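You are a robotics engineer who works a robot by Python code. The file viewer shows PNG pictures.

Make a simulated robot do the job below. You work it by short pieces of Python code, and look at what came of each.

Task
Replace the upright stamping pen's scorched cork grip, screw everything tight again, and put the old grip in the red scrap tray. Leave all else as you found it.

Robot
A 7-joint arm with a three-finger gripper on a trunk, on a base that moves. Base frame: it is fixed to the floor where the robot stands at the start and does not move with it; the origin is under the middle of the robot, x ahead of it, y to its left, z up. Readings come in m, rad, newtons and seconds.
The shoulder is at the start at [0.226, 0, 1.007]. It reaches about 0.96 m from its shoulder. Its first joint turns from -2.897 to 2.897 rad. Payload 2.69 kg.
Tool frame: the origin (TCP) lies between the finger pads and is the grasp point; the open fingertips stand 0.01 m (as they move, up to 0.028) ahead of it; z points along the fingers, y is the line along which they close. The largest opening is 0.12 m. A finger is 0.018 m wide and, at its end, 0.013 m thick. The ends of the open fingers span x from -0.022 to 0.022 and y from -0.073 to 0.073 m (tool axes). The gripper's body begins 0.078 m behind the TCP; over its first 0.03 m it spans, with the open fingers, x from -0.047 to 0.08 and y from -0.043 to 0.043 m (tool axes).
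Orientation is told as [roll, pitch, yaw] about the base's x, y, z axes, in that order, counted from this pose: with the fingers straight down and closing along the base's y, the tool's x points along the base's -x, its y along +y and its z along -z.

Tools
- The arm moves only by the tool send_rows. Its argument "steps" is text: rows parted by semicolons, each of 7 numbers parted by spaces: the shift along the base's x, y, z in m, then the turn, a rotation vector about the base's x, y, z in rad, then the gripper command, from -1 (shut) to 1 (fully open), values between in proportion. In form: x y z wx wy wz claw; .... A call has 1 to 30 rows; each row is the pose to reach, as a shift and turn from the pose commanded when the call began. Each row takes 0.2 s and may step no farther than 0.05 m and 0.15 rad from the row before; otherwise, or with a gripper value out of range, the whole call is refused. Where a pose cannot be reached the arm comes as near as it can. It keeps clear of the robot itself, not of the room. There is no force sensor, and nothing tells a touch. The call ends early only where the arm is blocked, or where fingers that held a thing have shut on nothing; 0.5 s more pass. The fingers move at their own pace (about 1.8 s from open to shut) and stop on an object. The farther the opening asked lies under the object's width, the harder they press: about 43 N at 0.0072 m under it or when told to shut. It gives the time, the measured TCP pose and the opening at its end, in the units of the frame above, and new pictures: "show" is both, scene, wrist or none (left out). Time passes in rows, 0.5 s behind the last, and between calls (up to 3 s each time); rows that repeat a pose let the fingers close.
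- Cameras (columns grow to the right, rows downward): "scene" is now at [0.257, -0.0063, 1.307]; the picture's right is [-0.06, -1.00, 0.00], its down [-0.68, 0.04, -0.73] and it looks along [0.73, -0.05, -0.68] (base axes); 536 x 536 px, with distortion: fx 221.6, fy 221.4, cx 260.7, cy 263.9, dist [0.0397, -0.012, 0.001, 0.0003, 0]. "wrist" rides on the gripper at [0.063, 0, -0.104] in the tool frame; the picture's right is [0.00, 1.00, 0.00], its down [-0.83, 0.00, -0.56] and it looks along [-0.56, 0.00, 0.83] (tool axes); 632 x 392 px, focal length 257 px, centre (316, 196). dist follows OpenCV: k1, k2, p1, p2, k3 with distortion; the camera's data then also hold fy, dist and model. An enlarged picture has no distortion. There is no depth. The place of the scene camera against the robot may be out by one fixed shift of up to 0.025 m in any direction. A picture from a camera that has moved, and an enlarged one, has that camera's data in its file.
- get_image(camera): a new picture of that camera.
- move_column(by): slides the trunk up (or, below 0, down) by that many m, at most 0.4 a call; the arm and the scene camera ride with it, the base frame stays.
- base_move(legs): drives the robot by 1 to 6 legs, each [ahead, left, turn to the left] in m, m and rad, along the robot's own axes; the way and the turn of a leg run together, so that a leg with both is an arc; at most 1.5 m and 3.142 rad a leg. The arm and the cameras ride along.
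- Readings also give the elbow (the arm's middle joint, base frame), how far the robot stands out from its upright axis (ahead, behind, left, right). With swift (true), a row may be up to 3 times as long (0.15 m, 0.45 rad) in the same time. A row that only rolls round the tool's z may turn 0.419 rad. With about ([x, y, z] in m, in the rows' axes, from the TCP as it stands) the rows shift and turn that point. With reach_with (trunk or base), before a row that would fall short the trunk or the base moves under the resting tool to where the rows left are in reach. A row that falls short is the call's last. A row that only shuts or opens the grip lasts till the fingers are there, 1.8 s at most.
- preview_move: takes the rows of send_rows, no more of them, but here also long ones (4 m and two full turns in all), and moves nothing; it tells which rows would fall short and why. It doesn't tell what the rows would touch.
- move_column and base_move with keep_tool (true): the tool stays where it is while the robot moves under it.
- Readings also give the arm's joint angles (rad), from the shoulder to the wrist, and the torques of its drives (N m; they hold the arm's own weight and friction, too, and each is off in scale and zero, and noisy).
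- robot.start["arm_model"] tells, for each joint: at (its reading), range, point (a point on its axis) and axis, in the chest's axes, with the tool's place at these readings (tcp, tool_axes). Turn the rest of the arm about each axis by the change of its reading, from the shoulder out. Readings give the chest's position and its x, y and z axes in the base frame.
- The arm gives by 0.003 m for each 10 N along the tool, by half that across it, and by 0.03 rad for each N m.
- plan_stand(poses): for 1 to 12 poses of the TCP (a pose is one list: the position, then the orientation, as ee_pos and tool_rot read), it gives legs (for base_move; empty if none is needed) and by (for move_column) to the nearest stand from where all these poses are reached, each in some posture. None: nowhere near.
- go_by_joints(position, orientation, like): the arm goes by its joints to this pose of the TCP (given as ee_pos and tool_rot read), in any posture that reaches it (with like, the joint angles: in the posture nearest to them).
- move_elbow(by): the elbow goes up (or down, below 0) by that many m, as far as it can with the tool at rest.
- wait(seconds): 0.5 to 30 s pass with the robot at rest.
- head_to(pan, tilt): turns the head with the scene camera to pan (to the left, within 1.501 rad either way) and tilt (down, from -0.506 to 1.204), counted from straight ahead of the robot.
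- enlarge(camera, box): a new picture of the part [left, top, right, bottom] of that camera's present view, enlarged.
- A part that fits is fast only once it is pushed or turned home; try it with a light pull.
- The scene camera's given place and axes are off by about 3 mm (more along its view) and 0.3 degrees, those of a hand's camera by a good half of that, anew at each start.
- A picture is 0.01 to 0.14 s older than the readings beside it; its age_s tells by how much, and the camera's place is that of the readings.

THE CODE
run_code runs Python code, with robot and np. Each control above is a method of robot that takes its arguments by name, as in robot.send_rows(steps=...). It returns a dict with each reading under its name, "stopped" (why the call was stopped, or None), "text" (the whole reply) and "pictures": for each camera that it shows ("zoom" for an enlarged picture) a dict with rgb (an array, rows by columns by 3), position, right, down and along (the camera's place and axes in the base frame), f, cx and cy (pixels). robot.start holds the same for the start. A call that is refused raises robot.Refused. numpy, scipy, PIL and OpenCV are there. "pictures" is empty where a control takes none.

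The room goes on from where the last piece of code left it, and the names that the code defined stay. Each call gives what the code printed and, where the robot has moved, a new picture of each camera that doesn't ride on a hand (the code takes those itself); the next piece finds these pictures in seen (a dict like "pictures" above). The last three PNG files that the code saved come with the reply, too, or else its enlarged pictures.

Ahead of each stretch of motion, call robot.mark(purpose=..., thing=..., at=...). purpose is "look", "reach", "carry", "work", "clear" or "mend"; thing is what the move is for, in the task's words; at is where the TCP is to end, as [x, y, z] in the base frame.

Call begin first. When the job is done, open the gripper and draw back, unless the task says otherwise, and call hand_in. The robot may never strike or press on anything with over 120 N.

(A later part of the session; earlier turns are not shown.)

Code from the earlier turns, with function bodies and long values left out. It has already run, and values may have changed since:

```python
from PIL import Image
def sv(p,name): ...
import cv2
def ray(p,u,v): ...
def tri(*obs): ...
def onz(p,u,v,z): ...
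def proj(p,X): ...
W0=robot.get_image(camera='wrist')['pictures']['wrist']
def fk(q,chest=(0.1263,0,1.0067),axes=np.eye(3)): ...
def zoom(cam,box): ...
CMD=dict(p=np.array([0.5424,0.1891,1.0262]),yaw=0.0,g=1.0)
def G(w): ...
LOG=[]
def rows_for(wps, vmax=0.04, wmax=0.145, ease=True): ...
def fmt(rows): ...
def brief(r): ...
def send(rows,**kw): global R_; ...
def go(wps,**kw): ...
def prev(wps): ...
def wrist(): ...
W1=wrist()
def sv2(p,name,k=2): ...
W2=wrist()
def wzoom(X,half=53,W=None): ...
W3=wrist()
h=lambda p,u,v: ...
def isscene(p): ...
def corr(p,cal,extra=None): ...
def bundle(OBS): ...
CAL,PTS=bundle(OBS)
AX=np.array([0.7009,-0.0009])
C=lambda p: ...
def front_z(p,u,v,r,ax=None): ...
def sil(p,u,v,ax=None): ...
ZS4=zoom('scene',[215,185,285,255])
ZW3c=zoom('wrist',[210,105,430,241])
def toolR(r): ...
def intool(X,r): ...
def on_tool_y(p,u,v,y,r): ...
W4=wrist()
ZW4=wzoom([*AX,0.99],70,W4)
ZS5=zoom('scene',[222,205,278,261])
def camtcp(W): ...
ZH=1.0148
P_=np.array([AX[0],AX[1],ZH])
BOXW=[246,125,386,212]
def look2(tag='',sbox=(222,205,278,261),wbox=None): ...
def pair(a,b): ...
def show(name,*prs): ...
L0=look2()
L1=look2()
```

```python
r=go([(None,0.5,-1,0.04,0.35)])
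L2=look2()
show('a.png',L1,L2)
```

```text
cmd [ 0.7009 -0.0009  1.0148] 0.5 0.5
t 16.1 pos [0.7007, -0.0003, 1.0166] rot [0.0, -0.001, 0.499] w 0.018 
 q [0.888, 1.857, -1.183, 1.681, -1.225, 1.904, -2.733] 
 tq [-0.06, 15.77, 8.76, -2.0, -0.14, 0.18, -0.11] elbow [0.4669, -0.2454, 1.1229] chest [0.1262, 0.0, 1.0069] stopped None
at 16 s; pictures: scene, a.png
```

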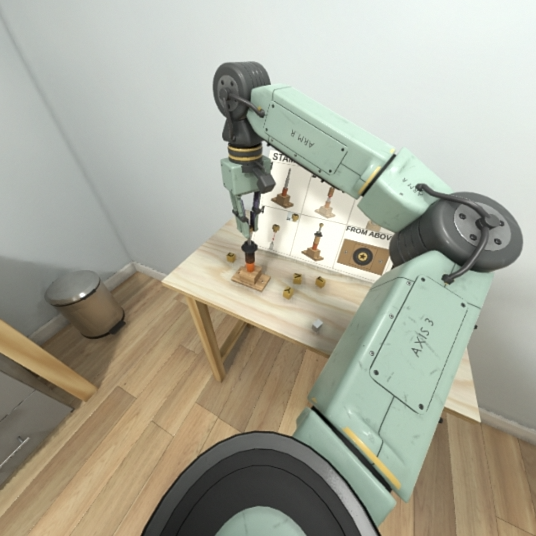

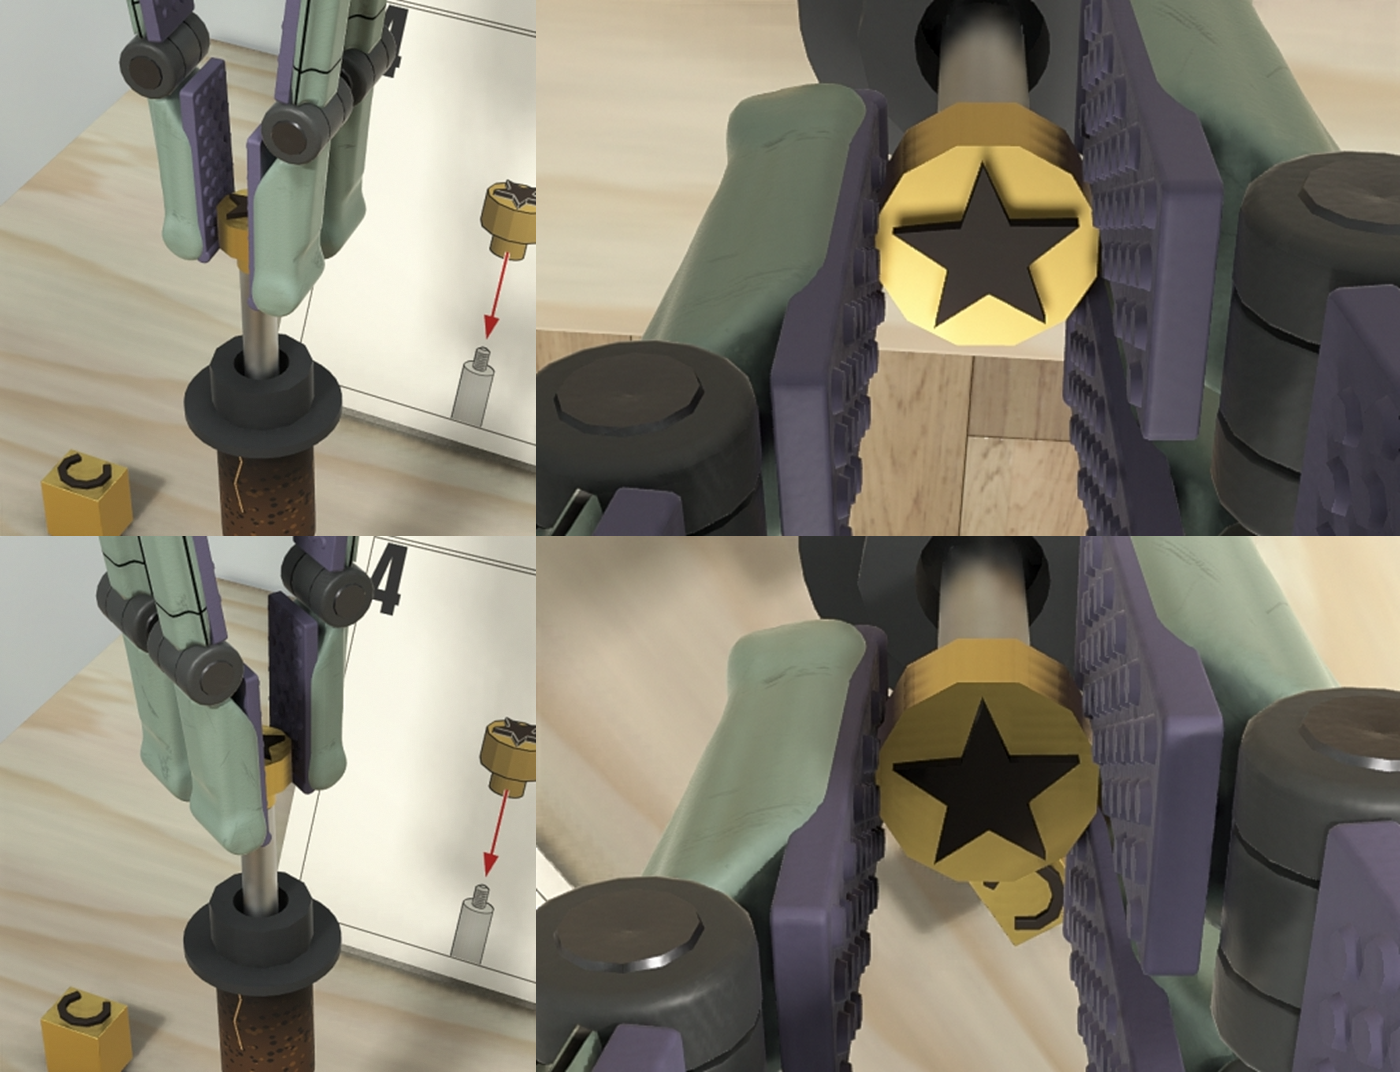

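```python
robot.mark(purpose='work',thing='star head: light pull',at=[AX[0],AX[1],1.0195])
r=go([([*AX,1.0195],None,-1,0.003)])
L3=look2()
show('a.png',L2,L3)
```

```text
cmd [ 0.7009 -0.0009  1.0195] 0.5 0.5
t 16.7 pos [0.7007, -0.0002, 1.0166] rot [0.0, 0.001, 0.498] w 0.018 
 q [0.888, 1.859, -1.183, 1.679, -1.223, 1.906, -2.731] 
 tq [0.1, 19.88, 13.42, -4.27, -0.21, -0.18, -0.11] elbow [0.4652, -0.244, 1.12] chest [0.1266, -0.0001, 1.0065] stopped None
at 17 s; pictures: scene, a.png
```

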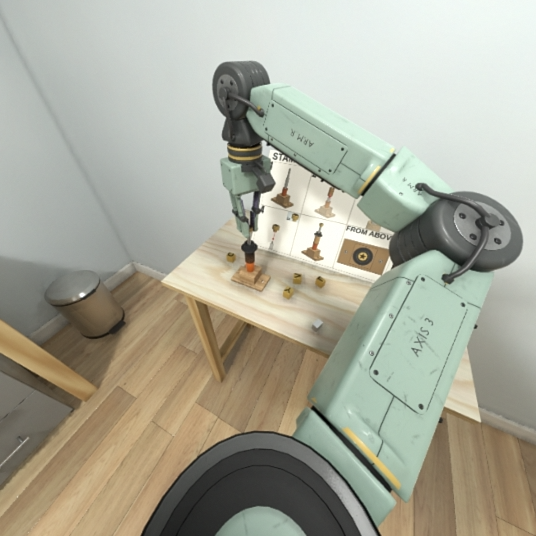

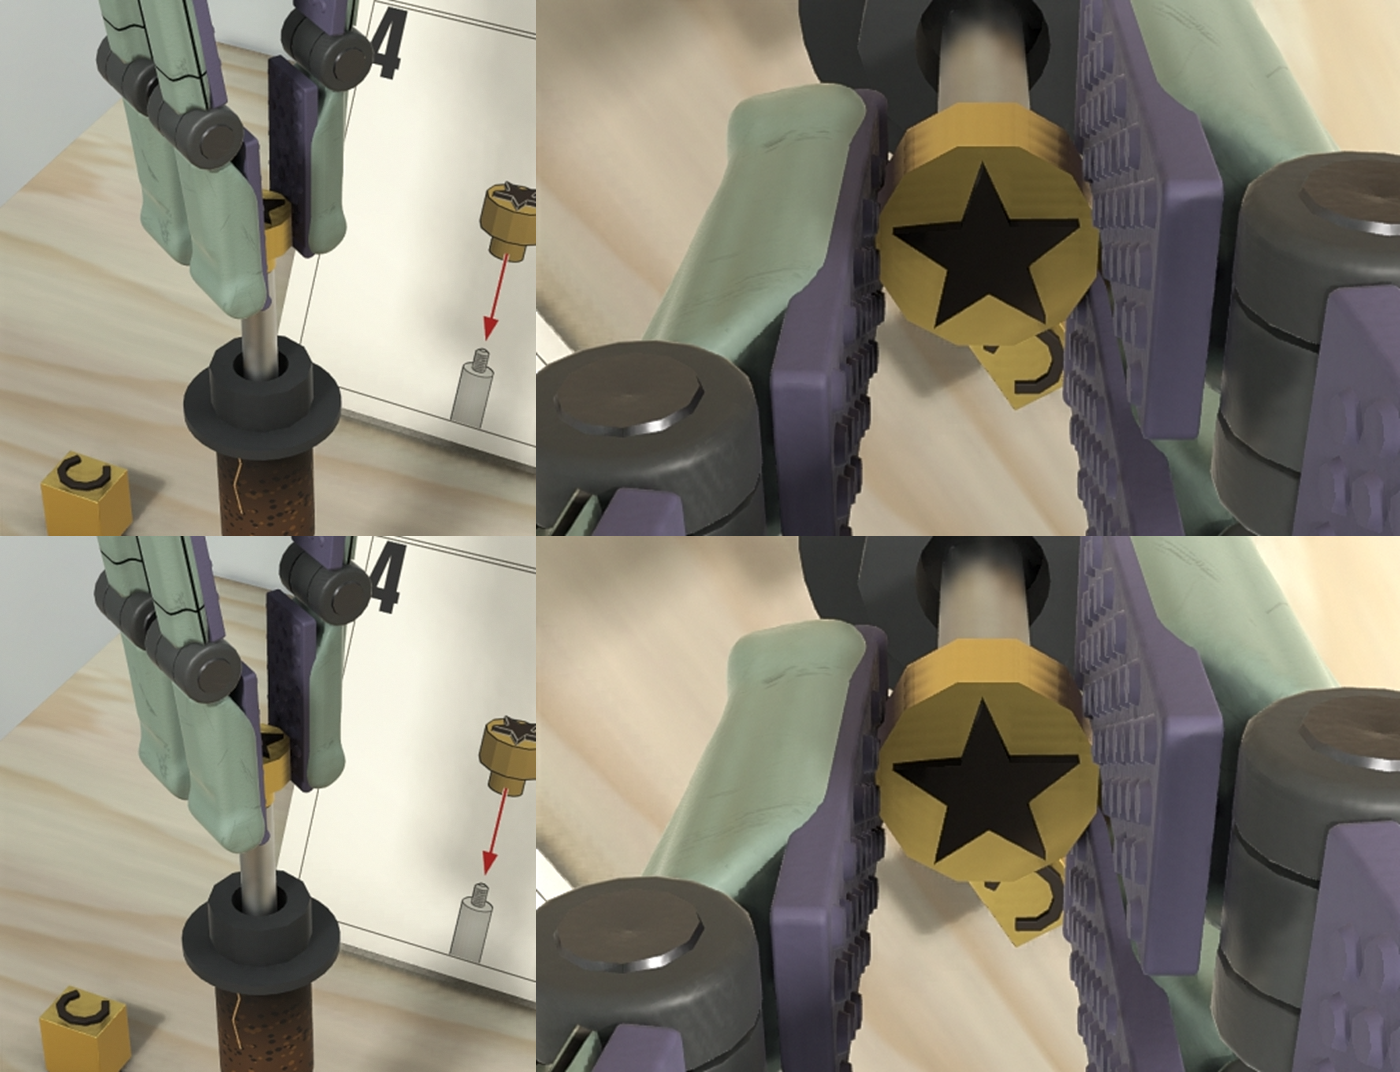

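```python
robot.mark(purpose='work',thing='star head: unscrew it',at=[AX[0],AX[1],1.0185])
P_=np.array([*AX,1.016]);go_=G(0.034)
rows=[(P_,0.5,-1),(P_,0.5,go_)]
n=13
rows+=[(P_,0.5-5.236*i/n,go_) for i in range(1,n+1)]
r=send(rows)
y0=CMD['yaw']
r=send([(P_,y0,-1)])
L4=look2()
r=go([([*AX,1.0188],y0+0.14,-1),(None,y0+2.6,-1,0.04,0.36)])
L5=look2()
show('a.png',L4,L5)
```

```text
cmd [ 0.7009 -0.0009  1.016 ] -4.736 1.547
t 20.6 pos [0.7, -0.0002, 1.017] rot [-0.001, 0.0, 1.544] w 0.0343 
 q [0.942, 2.019, -1.314, 1.676, -1.093, 1.752, 2.433] 
 tq [-0.46, 15.83, 9.03, -4.14, 0.05, -0.01, -0.08] elbow [0.4417, -0.2396, 1.1703] chest [0.1262, 0.0001, 1.0067] stopped None
cmd [ 0.7009 -0.0009  1.016 ] -4.736 1.547
t 21.5 pos [0.6996, -0.0006, 1.0166] rot [-0.001, 0.0, 1.546] w 0.0183 
 q [0.944, 2.018, -1.314, 1.677, -1.091, 1.752, 2.431] 
 tq [0.05, 16.01, 9.55, -4.38, -0.49, -0.32, -0.03] elbow [0.4406, -0.2385, 1.1719] chest [0.1262, 0.0, 1.0067] stopped None
cmd [ 0.7009 -0.0009  1.0188] -2.136 -2.136
t 23.5 pos [0.7002, 0.0, 1.0176] rot [-0.003, -0.002, -2.132] w 0.0183 
 q [0.906, 1.908, -1.222, 1.674, -1.18, 1.862, -0.122] 
 tq [0.77, 18.05, 11.59, -5.46, -1.15, -0.1, -0.11] elbow [0.4579, -0.2423, 1.1363] chest [0.1255, -0.001, 1.0062] stopped None
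at 24 s; pictures: scene, a.png
```

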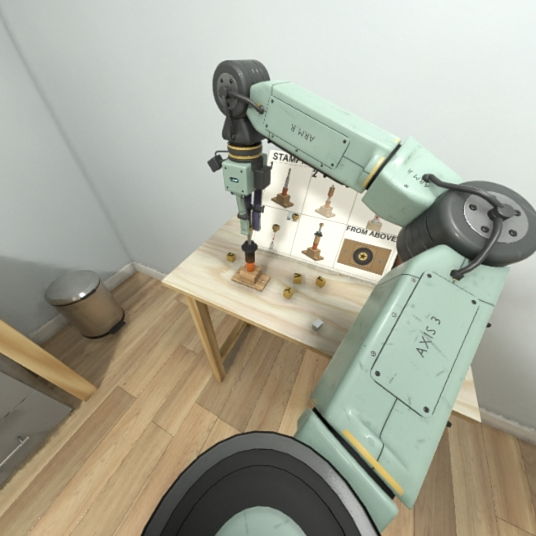

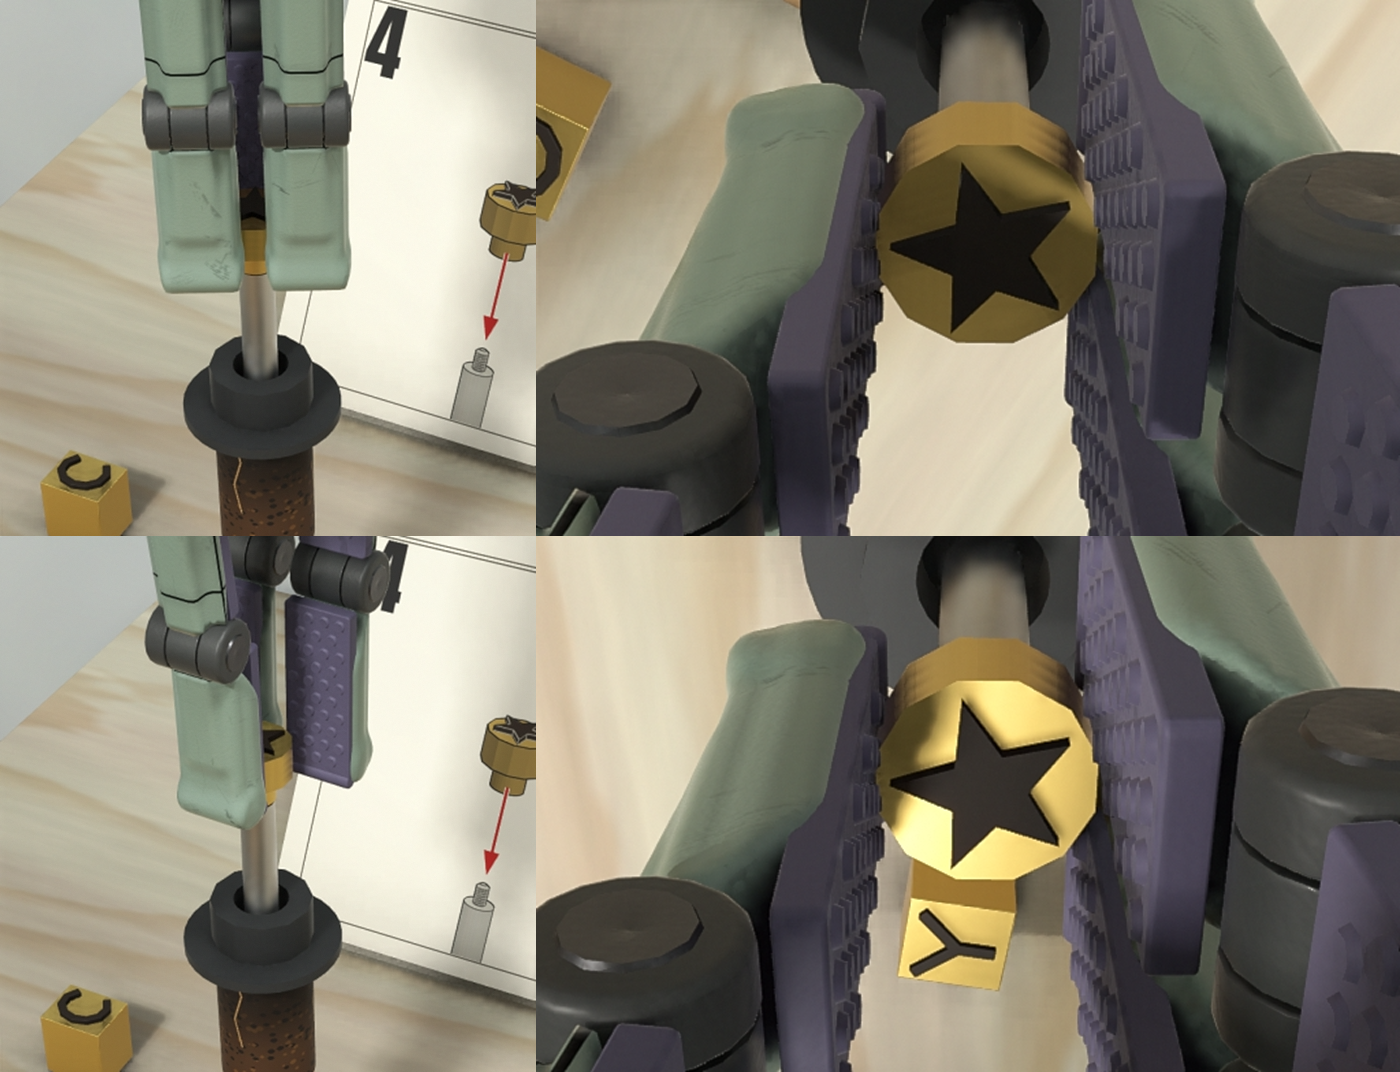

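```python
r=go([([*AX,1.0195],y0+2.74,-1),(None,0.5,-1,0.04,0.36)])
L6=look2()
show('a.png',L3,L6)
```

```text
cmd [ 0.7009 -0.0009  1.0195] 0.5 0.5
t 25.6 pos [0.7005, -0.0009, 1.0171] rot [-0.002, 0.002, 0.504] w 0.0183 
 q [0.892, 1.873, -1.196, 1.674, -1.211, 1.897, -2.745] 
 tq [1.28, 18.27, 11.5, -4.67, -1.14, 0.09, -0.08] elbow [0.4665, -0.2445, 1.1263] chest [0.1263, -0.0001, 1.0079] stopped None
at 26 s; pictures: scene, a.png
```

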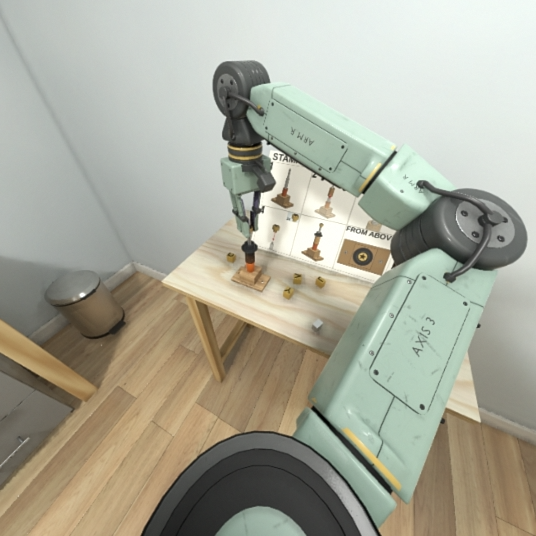

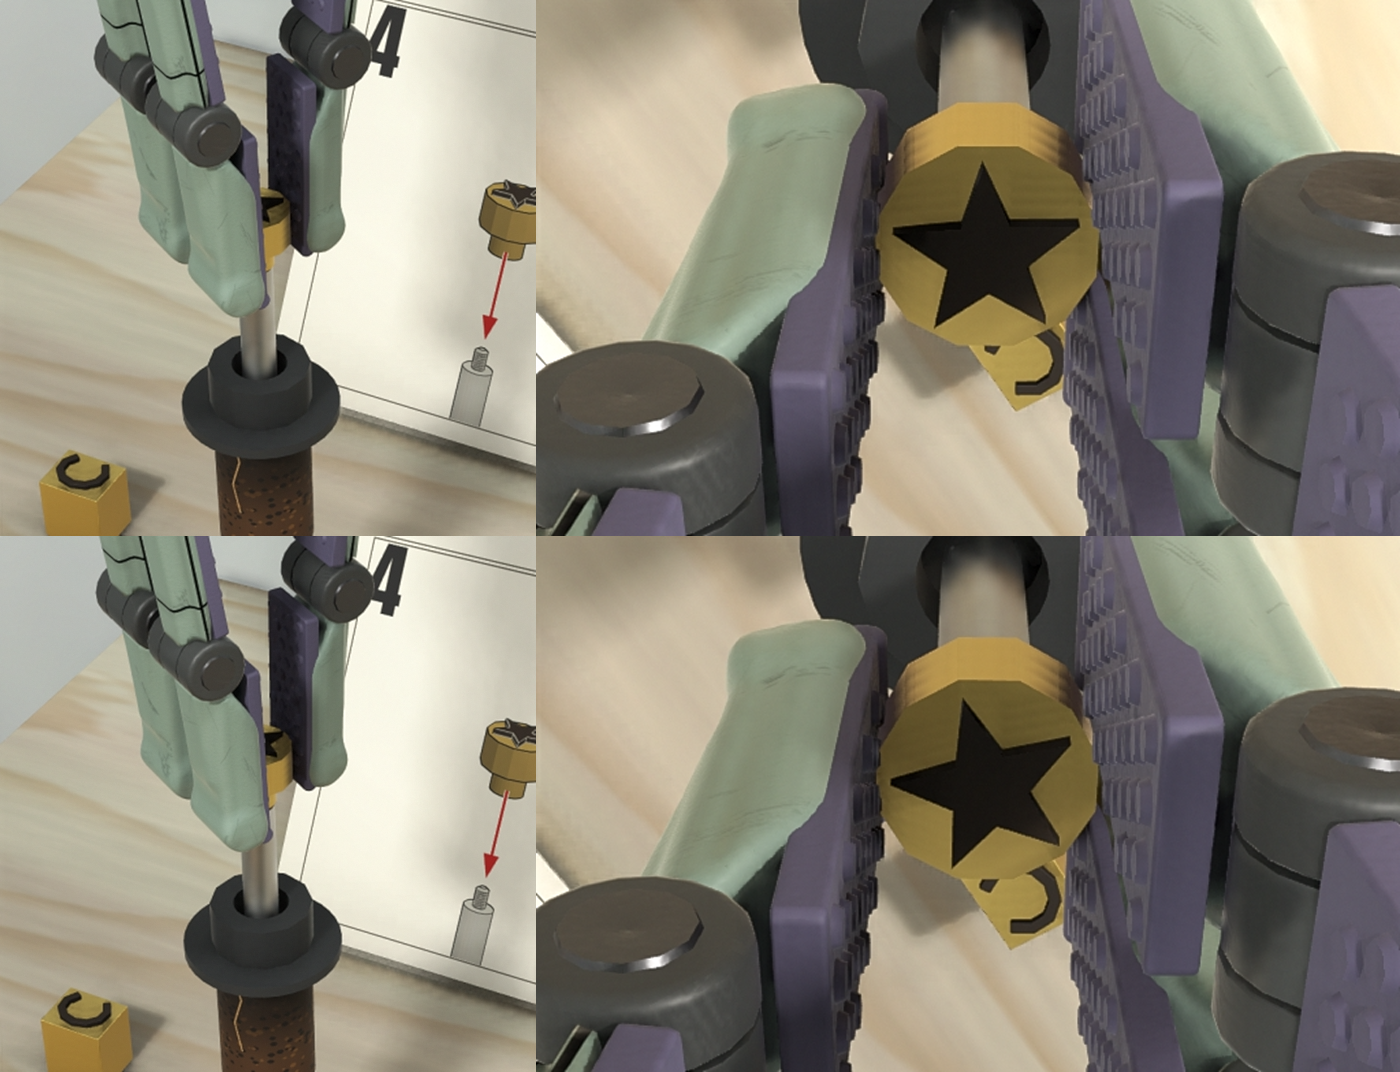

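```python
def regrip(z,dy,wopen,xy=None):
    xy=AX if xy is None else xy
    P_=np.array([*xy,z]);g=G(wopen);y=CMD['yaw']
    rows=[] if np.allclose(P_,CMD['p']) else [(P_,y,CMD['g'])]
    rows+=[(P_,y,g)]
    n=int(np.ceil(abs(dy)/0.41))
    rows+=[(P_,y+dy*i/n,g) for i in range(1,n+1)]
    send(rows)
    return send([(P_,y+dy,-1)])
regrip(1.0168,-5.236,0.034)
y0=CMD['yaw']
r=go([([*AX,1.0200],y0+0.14,-1),(None,y0+2.6,-1,0.04,0.36)])
L7=look2()
show('a.png',L5,L7)
```

```text
cmd [ 0.7009 -0.0009  1.0168] -4.736 1.547
t 29.4 pos [0.7, -0.0011, 1.0167] rot [-0.003, -0.001, 1.542] w 0.0346 
 q [0.951, 2.039, -1.333, 1.679, -1.075, 1.73, 2.424] 
 tq [0.09, 15.86, 9.21, -3.9, 0.08, 0.0, -0.08] elbow [0.4391, -0.2404, 1.1768] chest [0.1261, -0.0002, 1.0082] stopped None
cmd [ 0.7009 -0.0009  1.0168] -4.736 1.547
t 30.7 pos [0.6995, -0.0014, 1.0166] rot [-0.002, -0.002, 1.552] w 0.0178 
 q [0.953, 2.039, -1.332, 1.681, -1.075, 1.731, 2.416] 
 tq [-0.6, 15.56, 9.55, -4.39, -0.17, -0.16, -0.04] elbow [0.4408, -0.2383, 1.177] chest [0.1262, -0.0003, 1.0081] stopped None
cmd [ 0.7009 -0.0009  1.02  ] -2.136 -2.136
t 32.8 pos [0.7005, 0.001, 1.0179] rot [-0.008, -0.002, -2.134] w 0.0178 
 q [0.904, 1.901, -1.218, 1.672, -1.182, 1.868, -0.12] 
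 tq [2.22, 19.3, 12.55, -6.49, -1.4, 0.36, -0.1] elbow [0.4595, -0.2429, 1.1356] chest [0.1261, 0.0004, 1.006] stopped None
at 33 s; pictures: scene, a.png
```

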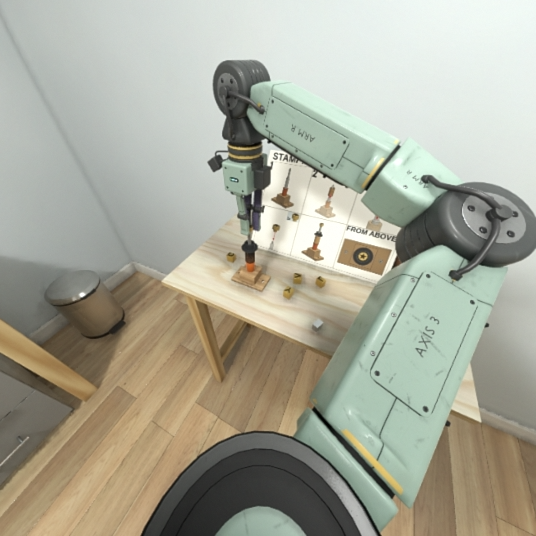

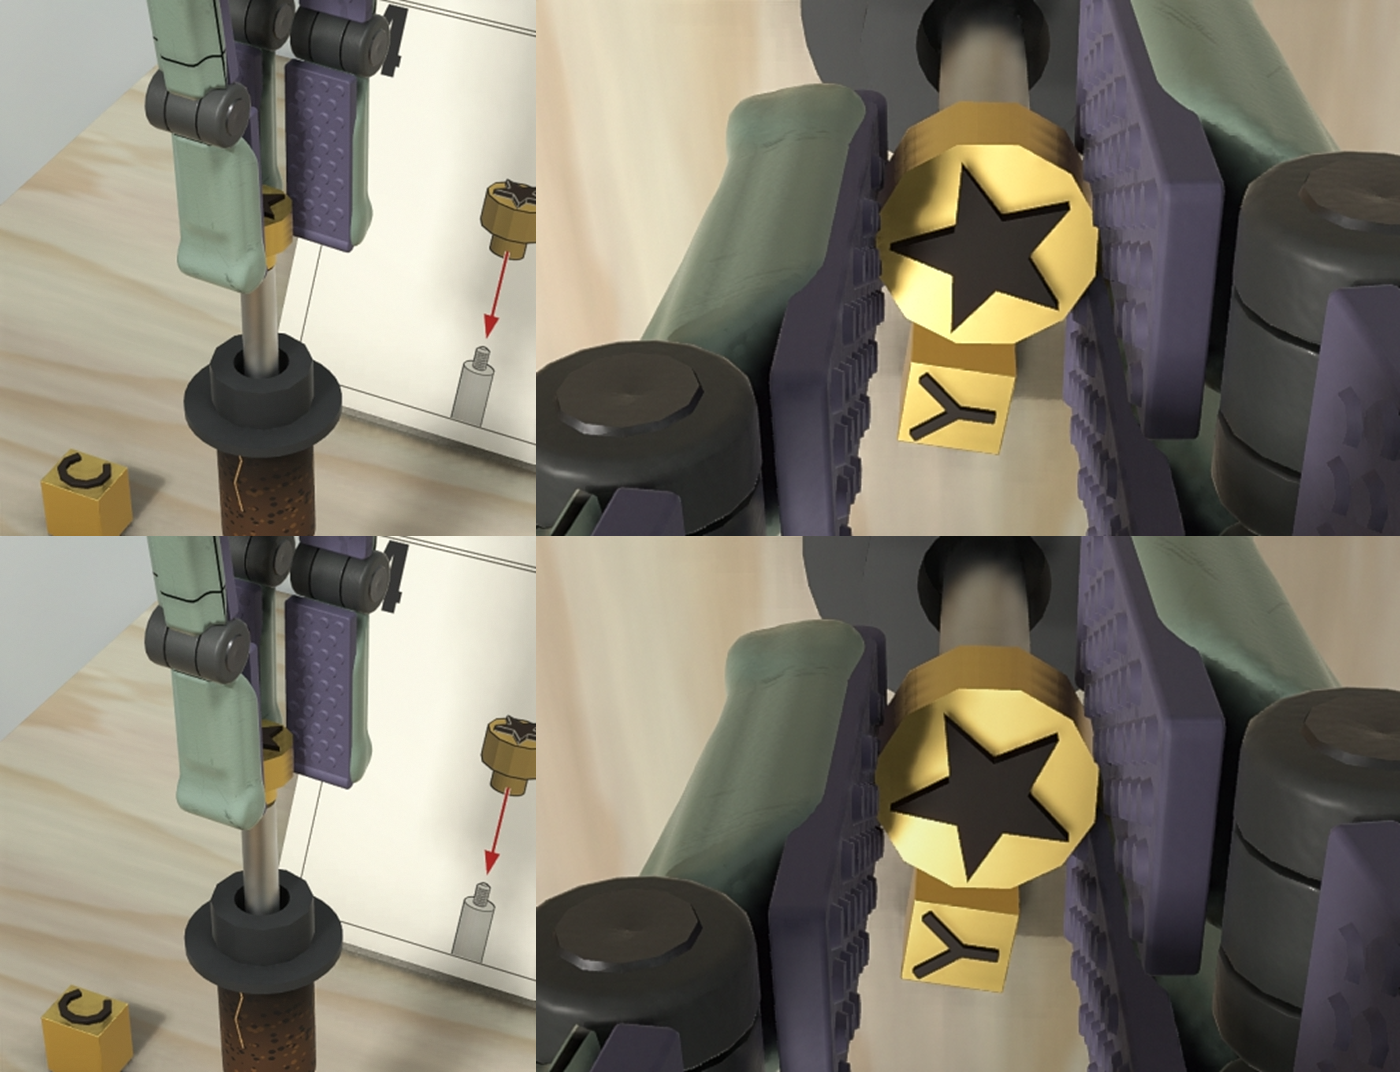

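```python
AXC=np.array([0.7006,-0.0002])
r=go([([*AXC,1.0205],y0+2.74,-1),(None,0.5,-1,0.04,0.36)])
L8=look2()
show('a.png',L6,L8)
sv2(zoom('scene',[238,222,260,244]),'b.png')
```

```text
cmd [ 0.7006 -0.0002  1.0205] 0.5 0.5
t 34.8 pos [0.6996, -0.0009, 1.0185] rot [-0.002, 0.005, 0.501] w 0.0178 
 q [0.887, 1.864, -1.183, 1.674, -1.22, 1.913, -2.738] 
 tq [-1.04, 19.42, 13.51, -4.09, -0.21, -0.52, -0.08] elbow [0.4678, -0.2428, 1.1217] chest [0.1262, -0.0001, 1.0058] stopped None
at 35 s; pictures: scene, a.png, b.png
```

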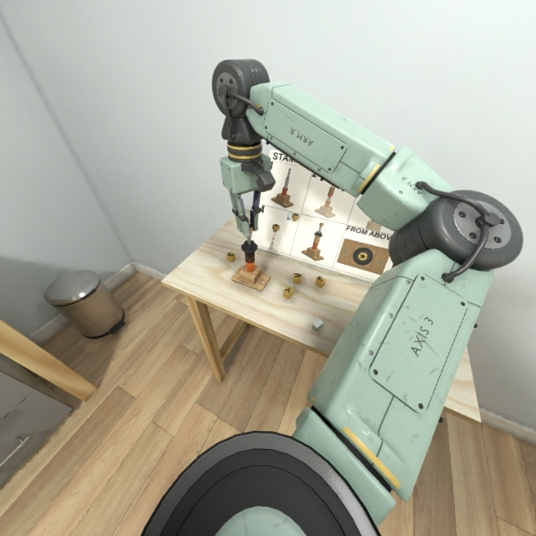

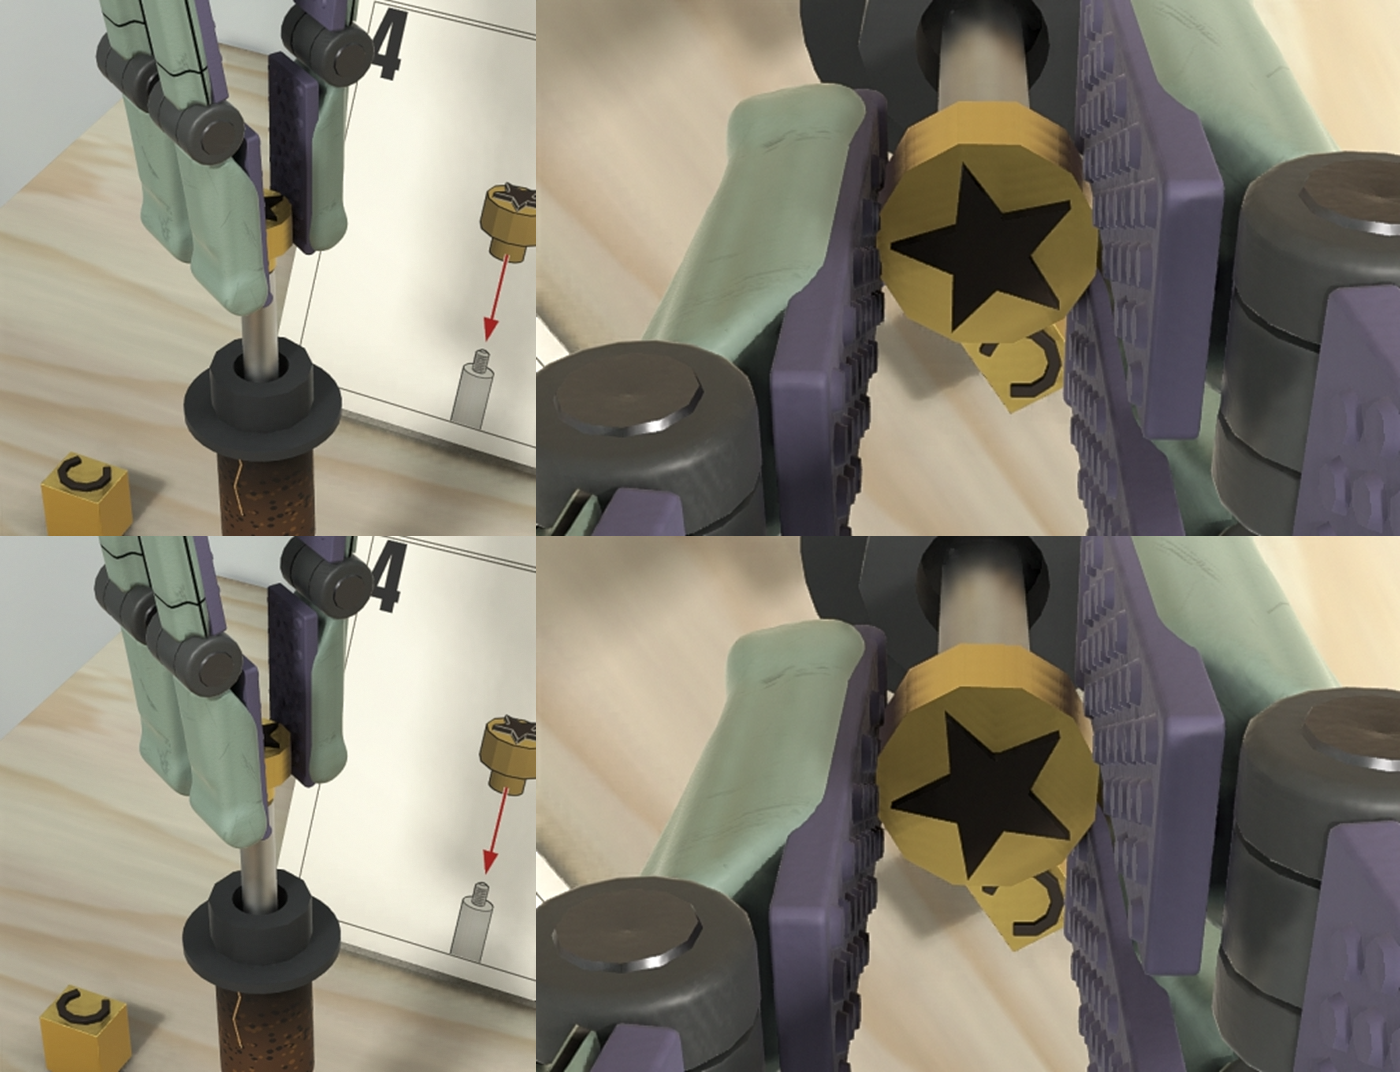

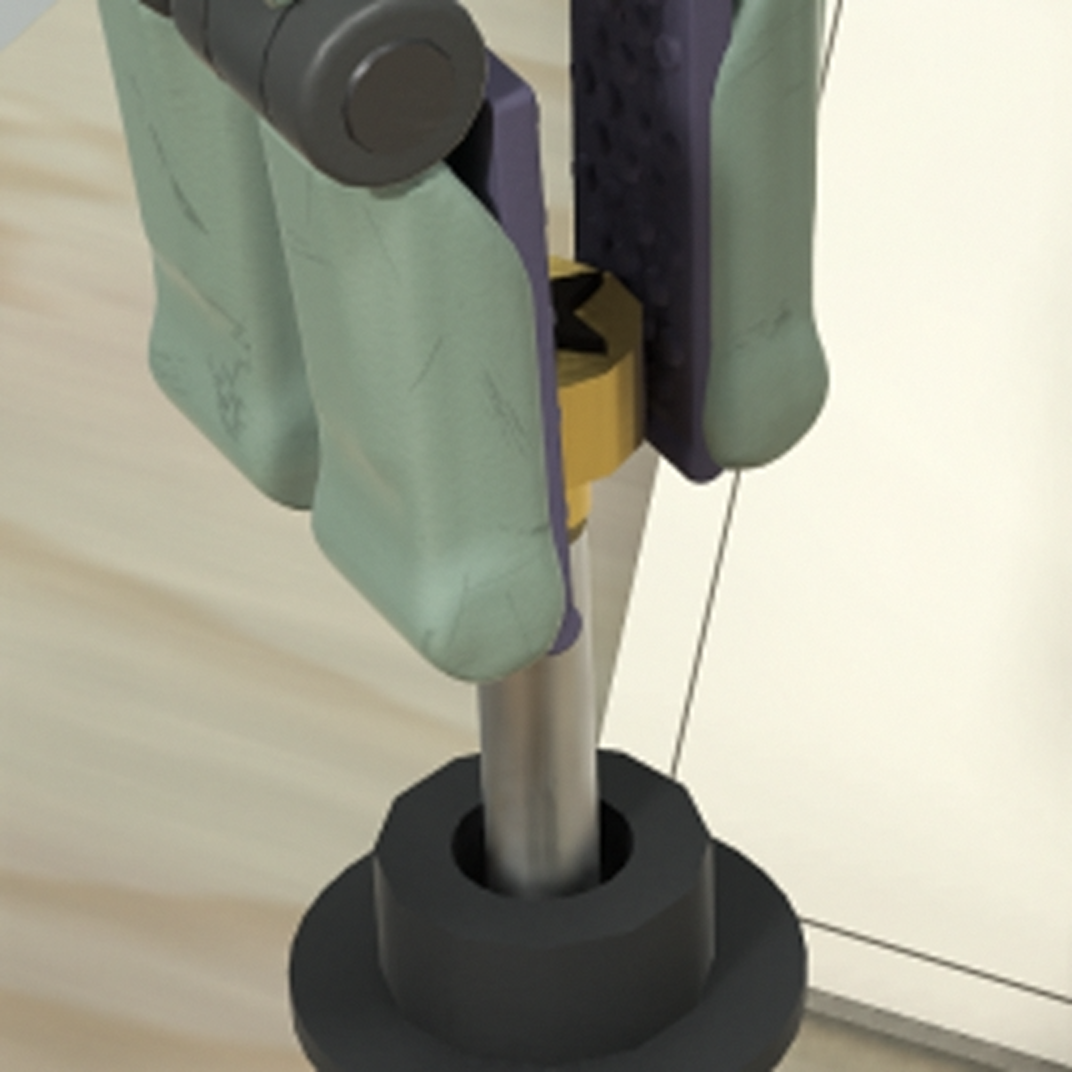

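```python
AXC=np.array([0.7006,-0.0004])
regrip(1.0178,-5.236,0.034,AXC)
y0=CMD['yaw']
La=look2()
r=go([([*AXC,1.0212],y0+0.14,-1),(None,y0+2.6,-1,0.04,0.36)])
L9=look2()
show('a.png',La,L9)
```

```text
cmd [ 0.7006 -0.0004  1.0178] -4.736 1.547
t 38.6 pos [0.7002, -0.0004, 1.0191] rot [-0.002, 0.0, 1.541] w 0.0334 
 q [0.948, 2.028, -1.318, 1.674, -1.082, 1.747, 2.429] 
 tq [-0.66, 15.91, 8.98, -4.35, 0.06, -0.02, -0.05] elbow [0.4392, -0.2385, 1.1746] chest [0.1257, 0.0, 1.0063] stopped None
cmd [ 0.7006 -0.0004  1.0178] -4.736 1.547
t 39.5 pos [0.7001, -0.0005, 1.019] rot [0.0, -0.003, 1.55] w 0.0187 
 q [0.948, 2.026, -1.318, 1.674, -1.082, 1.747, 2.421] 
 tq [-0.4, 15.86, 9.57, -3.84, -0.08, -0.15, -0.04] elbow [0.4385, -0.2393, 1.1722] chest [0.1258, 0.0, 1.0063] stopped None
cmd [ 0.7006 -0.0004  1.0212] -2.136 -2.136
t 41.6 pos [0.7003, 0.0004, 1.0179] rot [-0.005, -0.002, -2.133] w 0.0179 
 q [0.904, 1.915, -1.223, 1.67, -1.175, 1.861, -0.124] 
 tq [0.77, 19.04, 12.62, -6.24, -1.37, -0.22, -0.09] elbow [0.4583, -0.2424, 1.1388] chest [0.126, 0.0002, 1.0059] stopped None
at 42 s; pictures: scene, a.png
```

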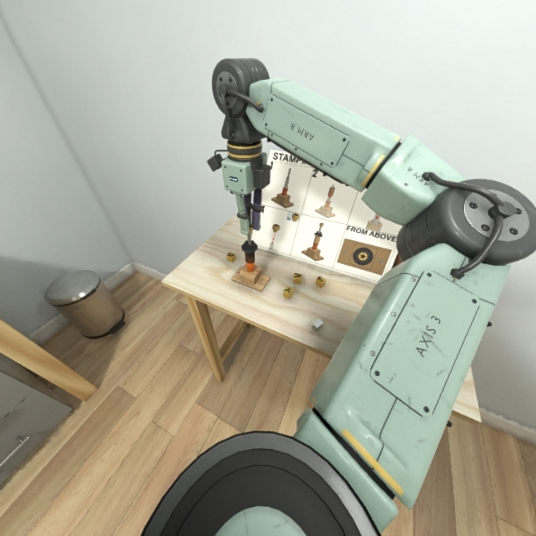

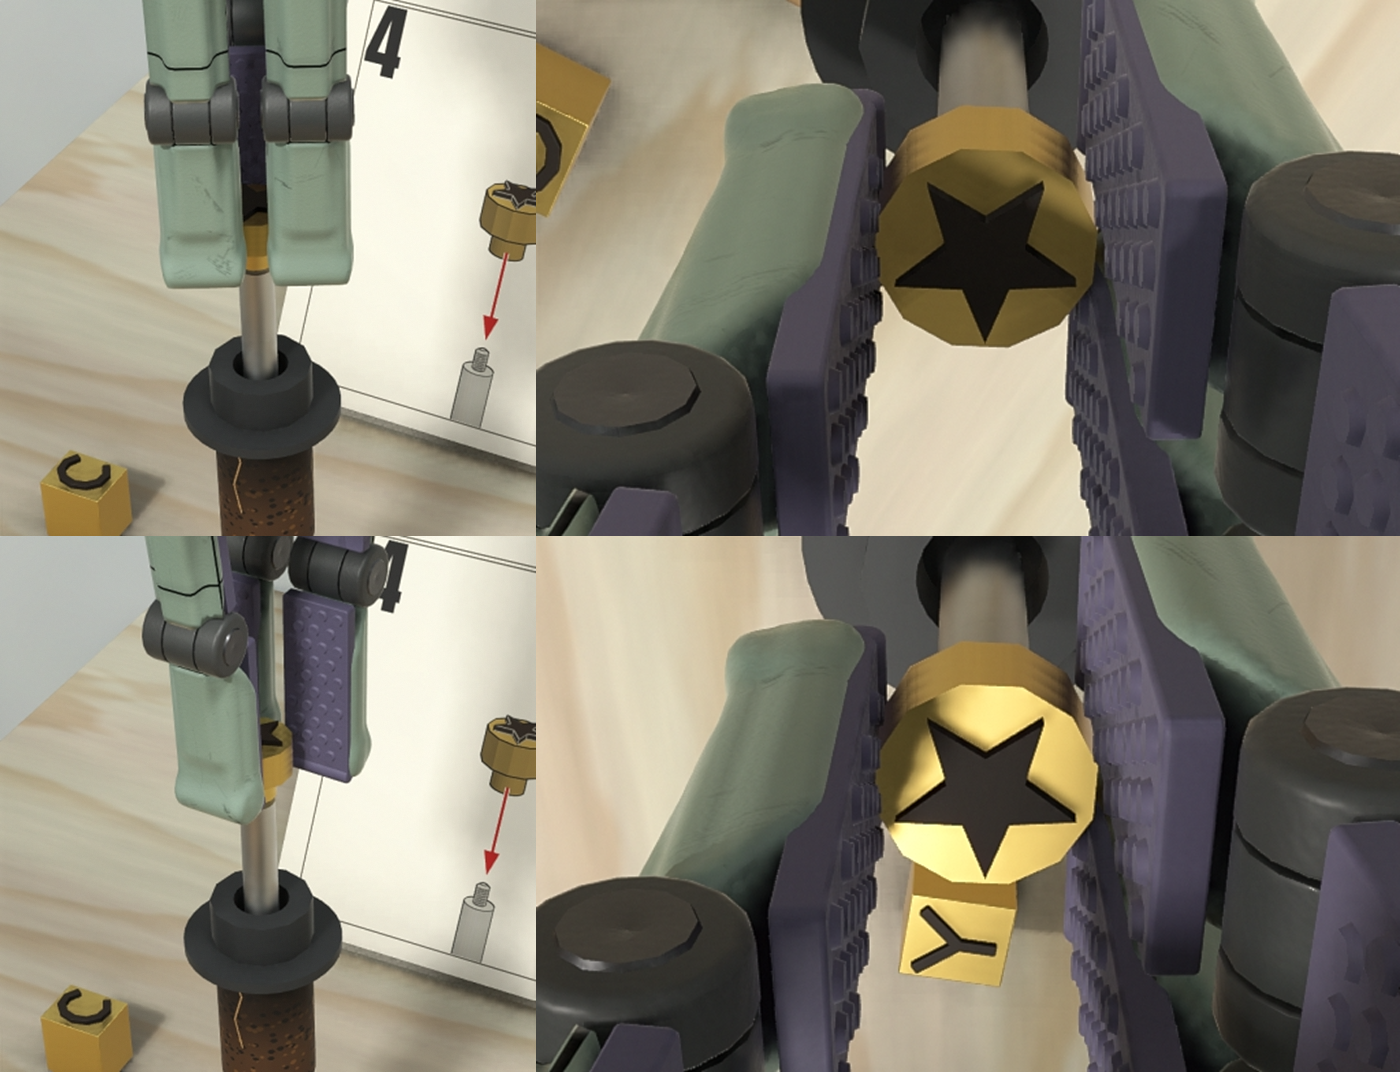

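```python
r=go([([*AXC,1.0216],y0+2.74,-1),(None,0.5,-1,0.04,0.36)])
L10=look2()
show('a.png',L8,L10)
sv2(zoom('scene',[238,222,260,244]),'b.png')
```

```text
cmd [ 0.7006 -0.0004  1.0216] 0.5 0.5
t 43.6 pos [0.7004, -0.0005, 1.0194] rot [-0.001, 0.008, 0.503] w 0.0179 
 q [0.892, 1.883, -1.199, 1.67, -1.203, 1.897, -2.747] 
 tq [-1.57, 19.51, 13.04, -4.61, -0.67, -1.0, -0.13] elbow [0.4631, -0.2444, 1.1297] chest [0.126, -0.0001, 1.0062] stopped None
at 44 s; pictures: scene, a.png, b.png
```

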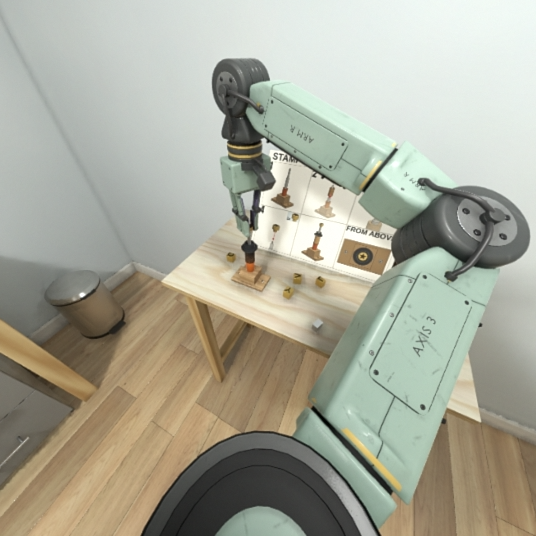

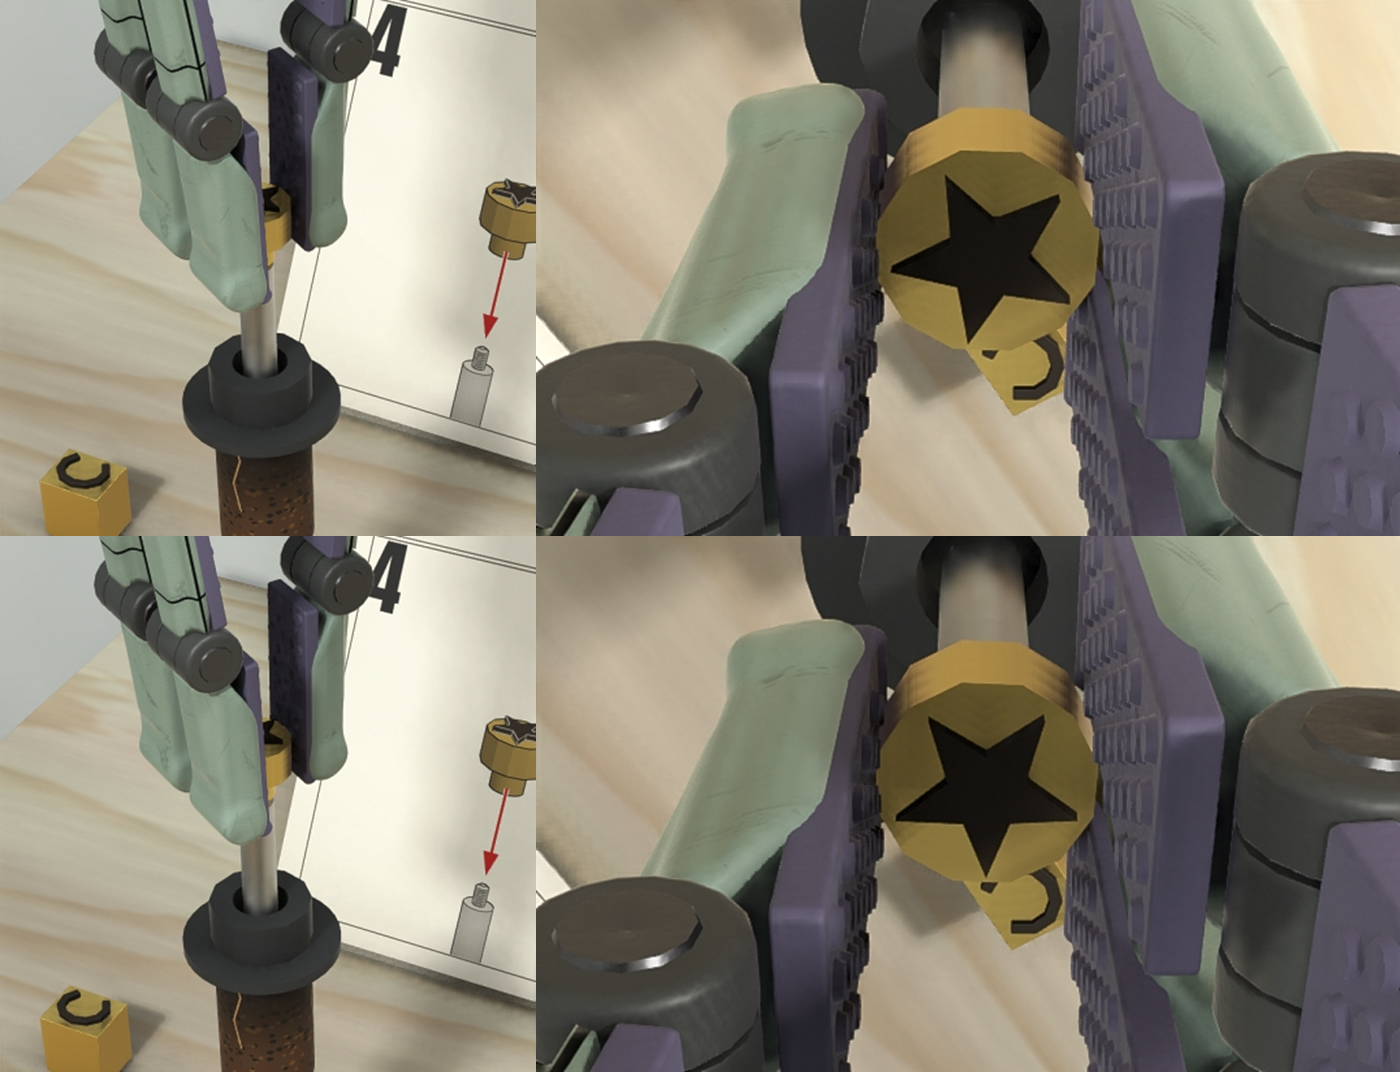

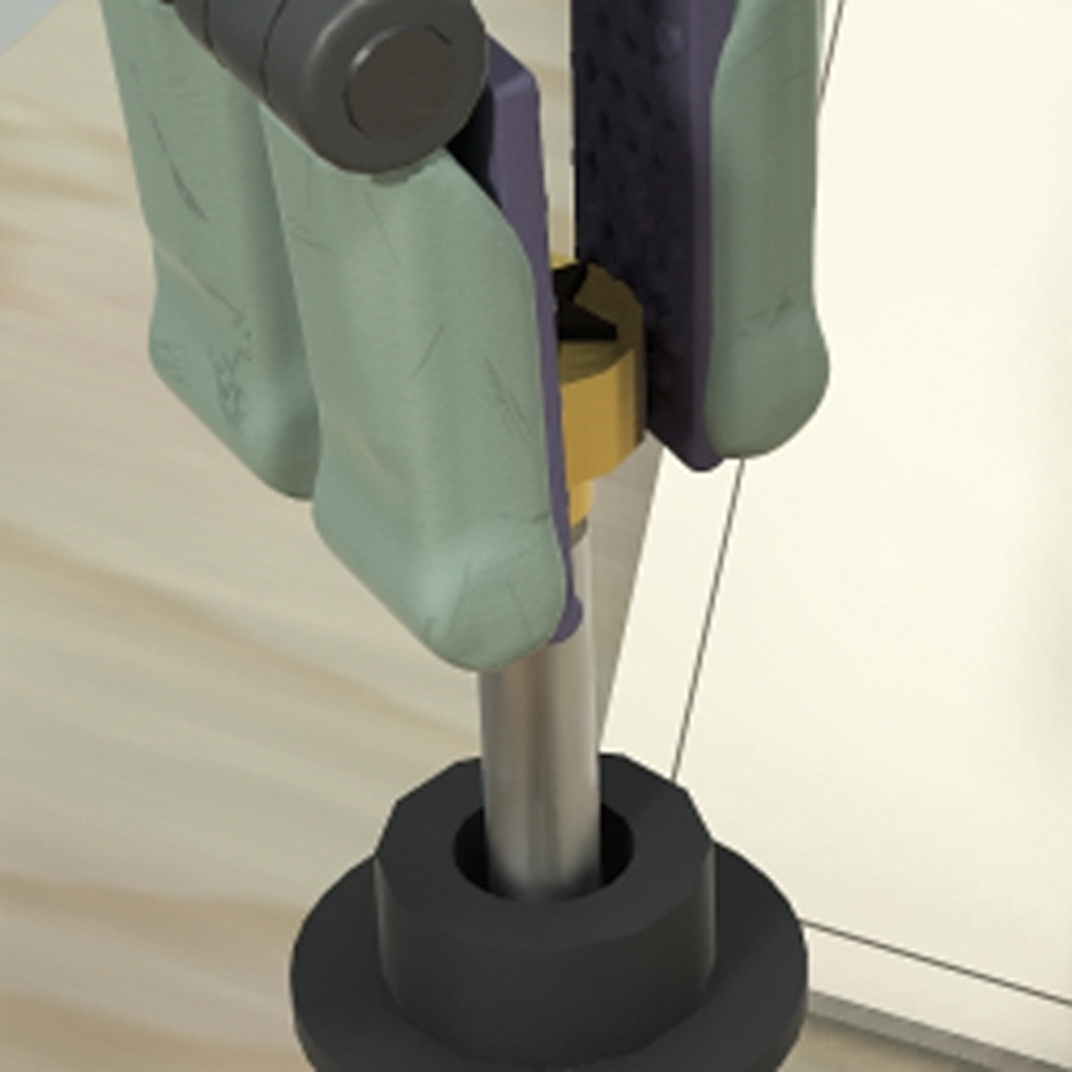

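```python
regrip(1.0180,-5.236,0.034,AXC)
y0=CMD['yaw']
La=look2()
r=go([([*AXC,1.0216],y0+0.14,-1),(None,y0+2.6,-1,0.04,0.36)])
if r['joint torques'][2]>10.5:
    r=go([(None,0.65,-1,0.04,0.36)])
L11=look2()
show('a.png',La,L11)
sv2(zoom('scene',[238,222,260,244]),'b.png')
```

```text
cmd [ 0.7006 -0.0004  1.018 ] -4.736 1.547
t 47.4 pos [0.7019, 0.0001, 1.0199] rot [0.0, -0.002, 1.542] w 0.0337 
 q [0.951, 2.046, -1.335, 1.672, -1.066, 1.728, 2.419] 
 tq [0.0, 15.53, 9.12, -4.32, 0.07, 0.0, -0.08] elbow [0.4392, -0.2389, 1.1797] chest [0.1255, 0.0004, 1.008] stopped None
cmd [ 0.7006 -0.0004  1.018 ] -4.736 1.547
t 48.3 pos [0.7014, -0.0001, 1.0195] rot [0.002, -0.004, 1.542] w 0.018 
 q [0.953, 2.046, -1.335, 1.674, -1.065, 1.728, 2.419] 
 tq [-0.3, 15.72, 9.63, -4.75, -0.27, -0.13, -0.05] elbow [0.4389, -0.2365, 1.1776] chest [0.1256, 0.0003, 1.008] stopped None
cmd [ 0.7006 -0.0004  1.0216] -2.136 -2.136
t 50.4 pos [0.6997, 0.0005, 1.0188] rot [-0.003, -0.005, -2.133] w 0.018 
 q [0.901, 1.904, -1.218, 1.672, -1.183, 1.871, -0.12] 
 tq [0.56, 19.13, 13.25, -6.12, -1.11, -0.17, -0.09] elbow [0.4605, -0.242, 1.1363] chest [0.1258, 0.0005, 1.0077] stopped None
cmd [ 0.7006 -0.0004  1.0216] 0.65 0.65
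t 52.3 pos [0.7006, -0.0003, 1.0232] rot [0.001, -0.005, 0.65] w 0.018 
 q [0.876, 1.845, -1.157, 1.665, -1.236, 1.936, -2.882] 
 tq [-0.78, 17.38, 9.22, -2.7, -0.01, 0.11, -0.06] elbow [0.4703, -0.2428, 1.1169] chest [0.1258, 0.0003, 1.0072] stopped None
at 52 s; pictures: scene, a.png, b.png
```

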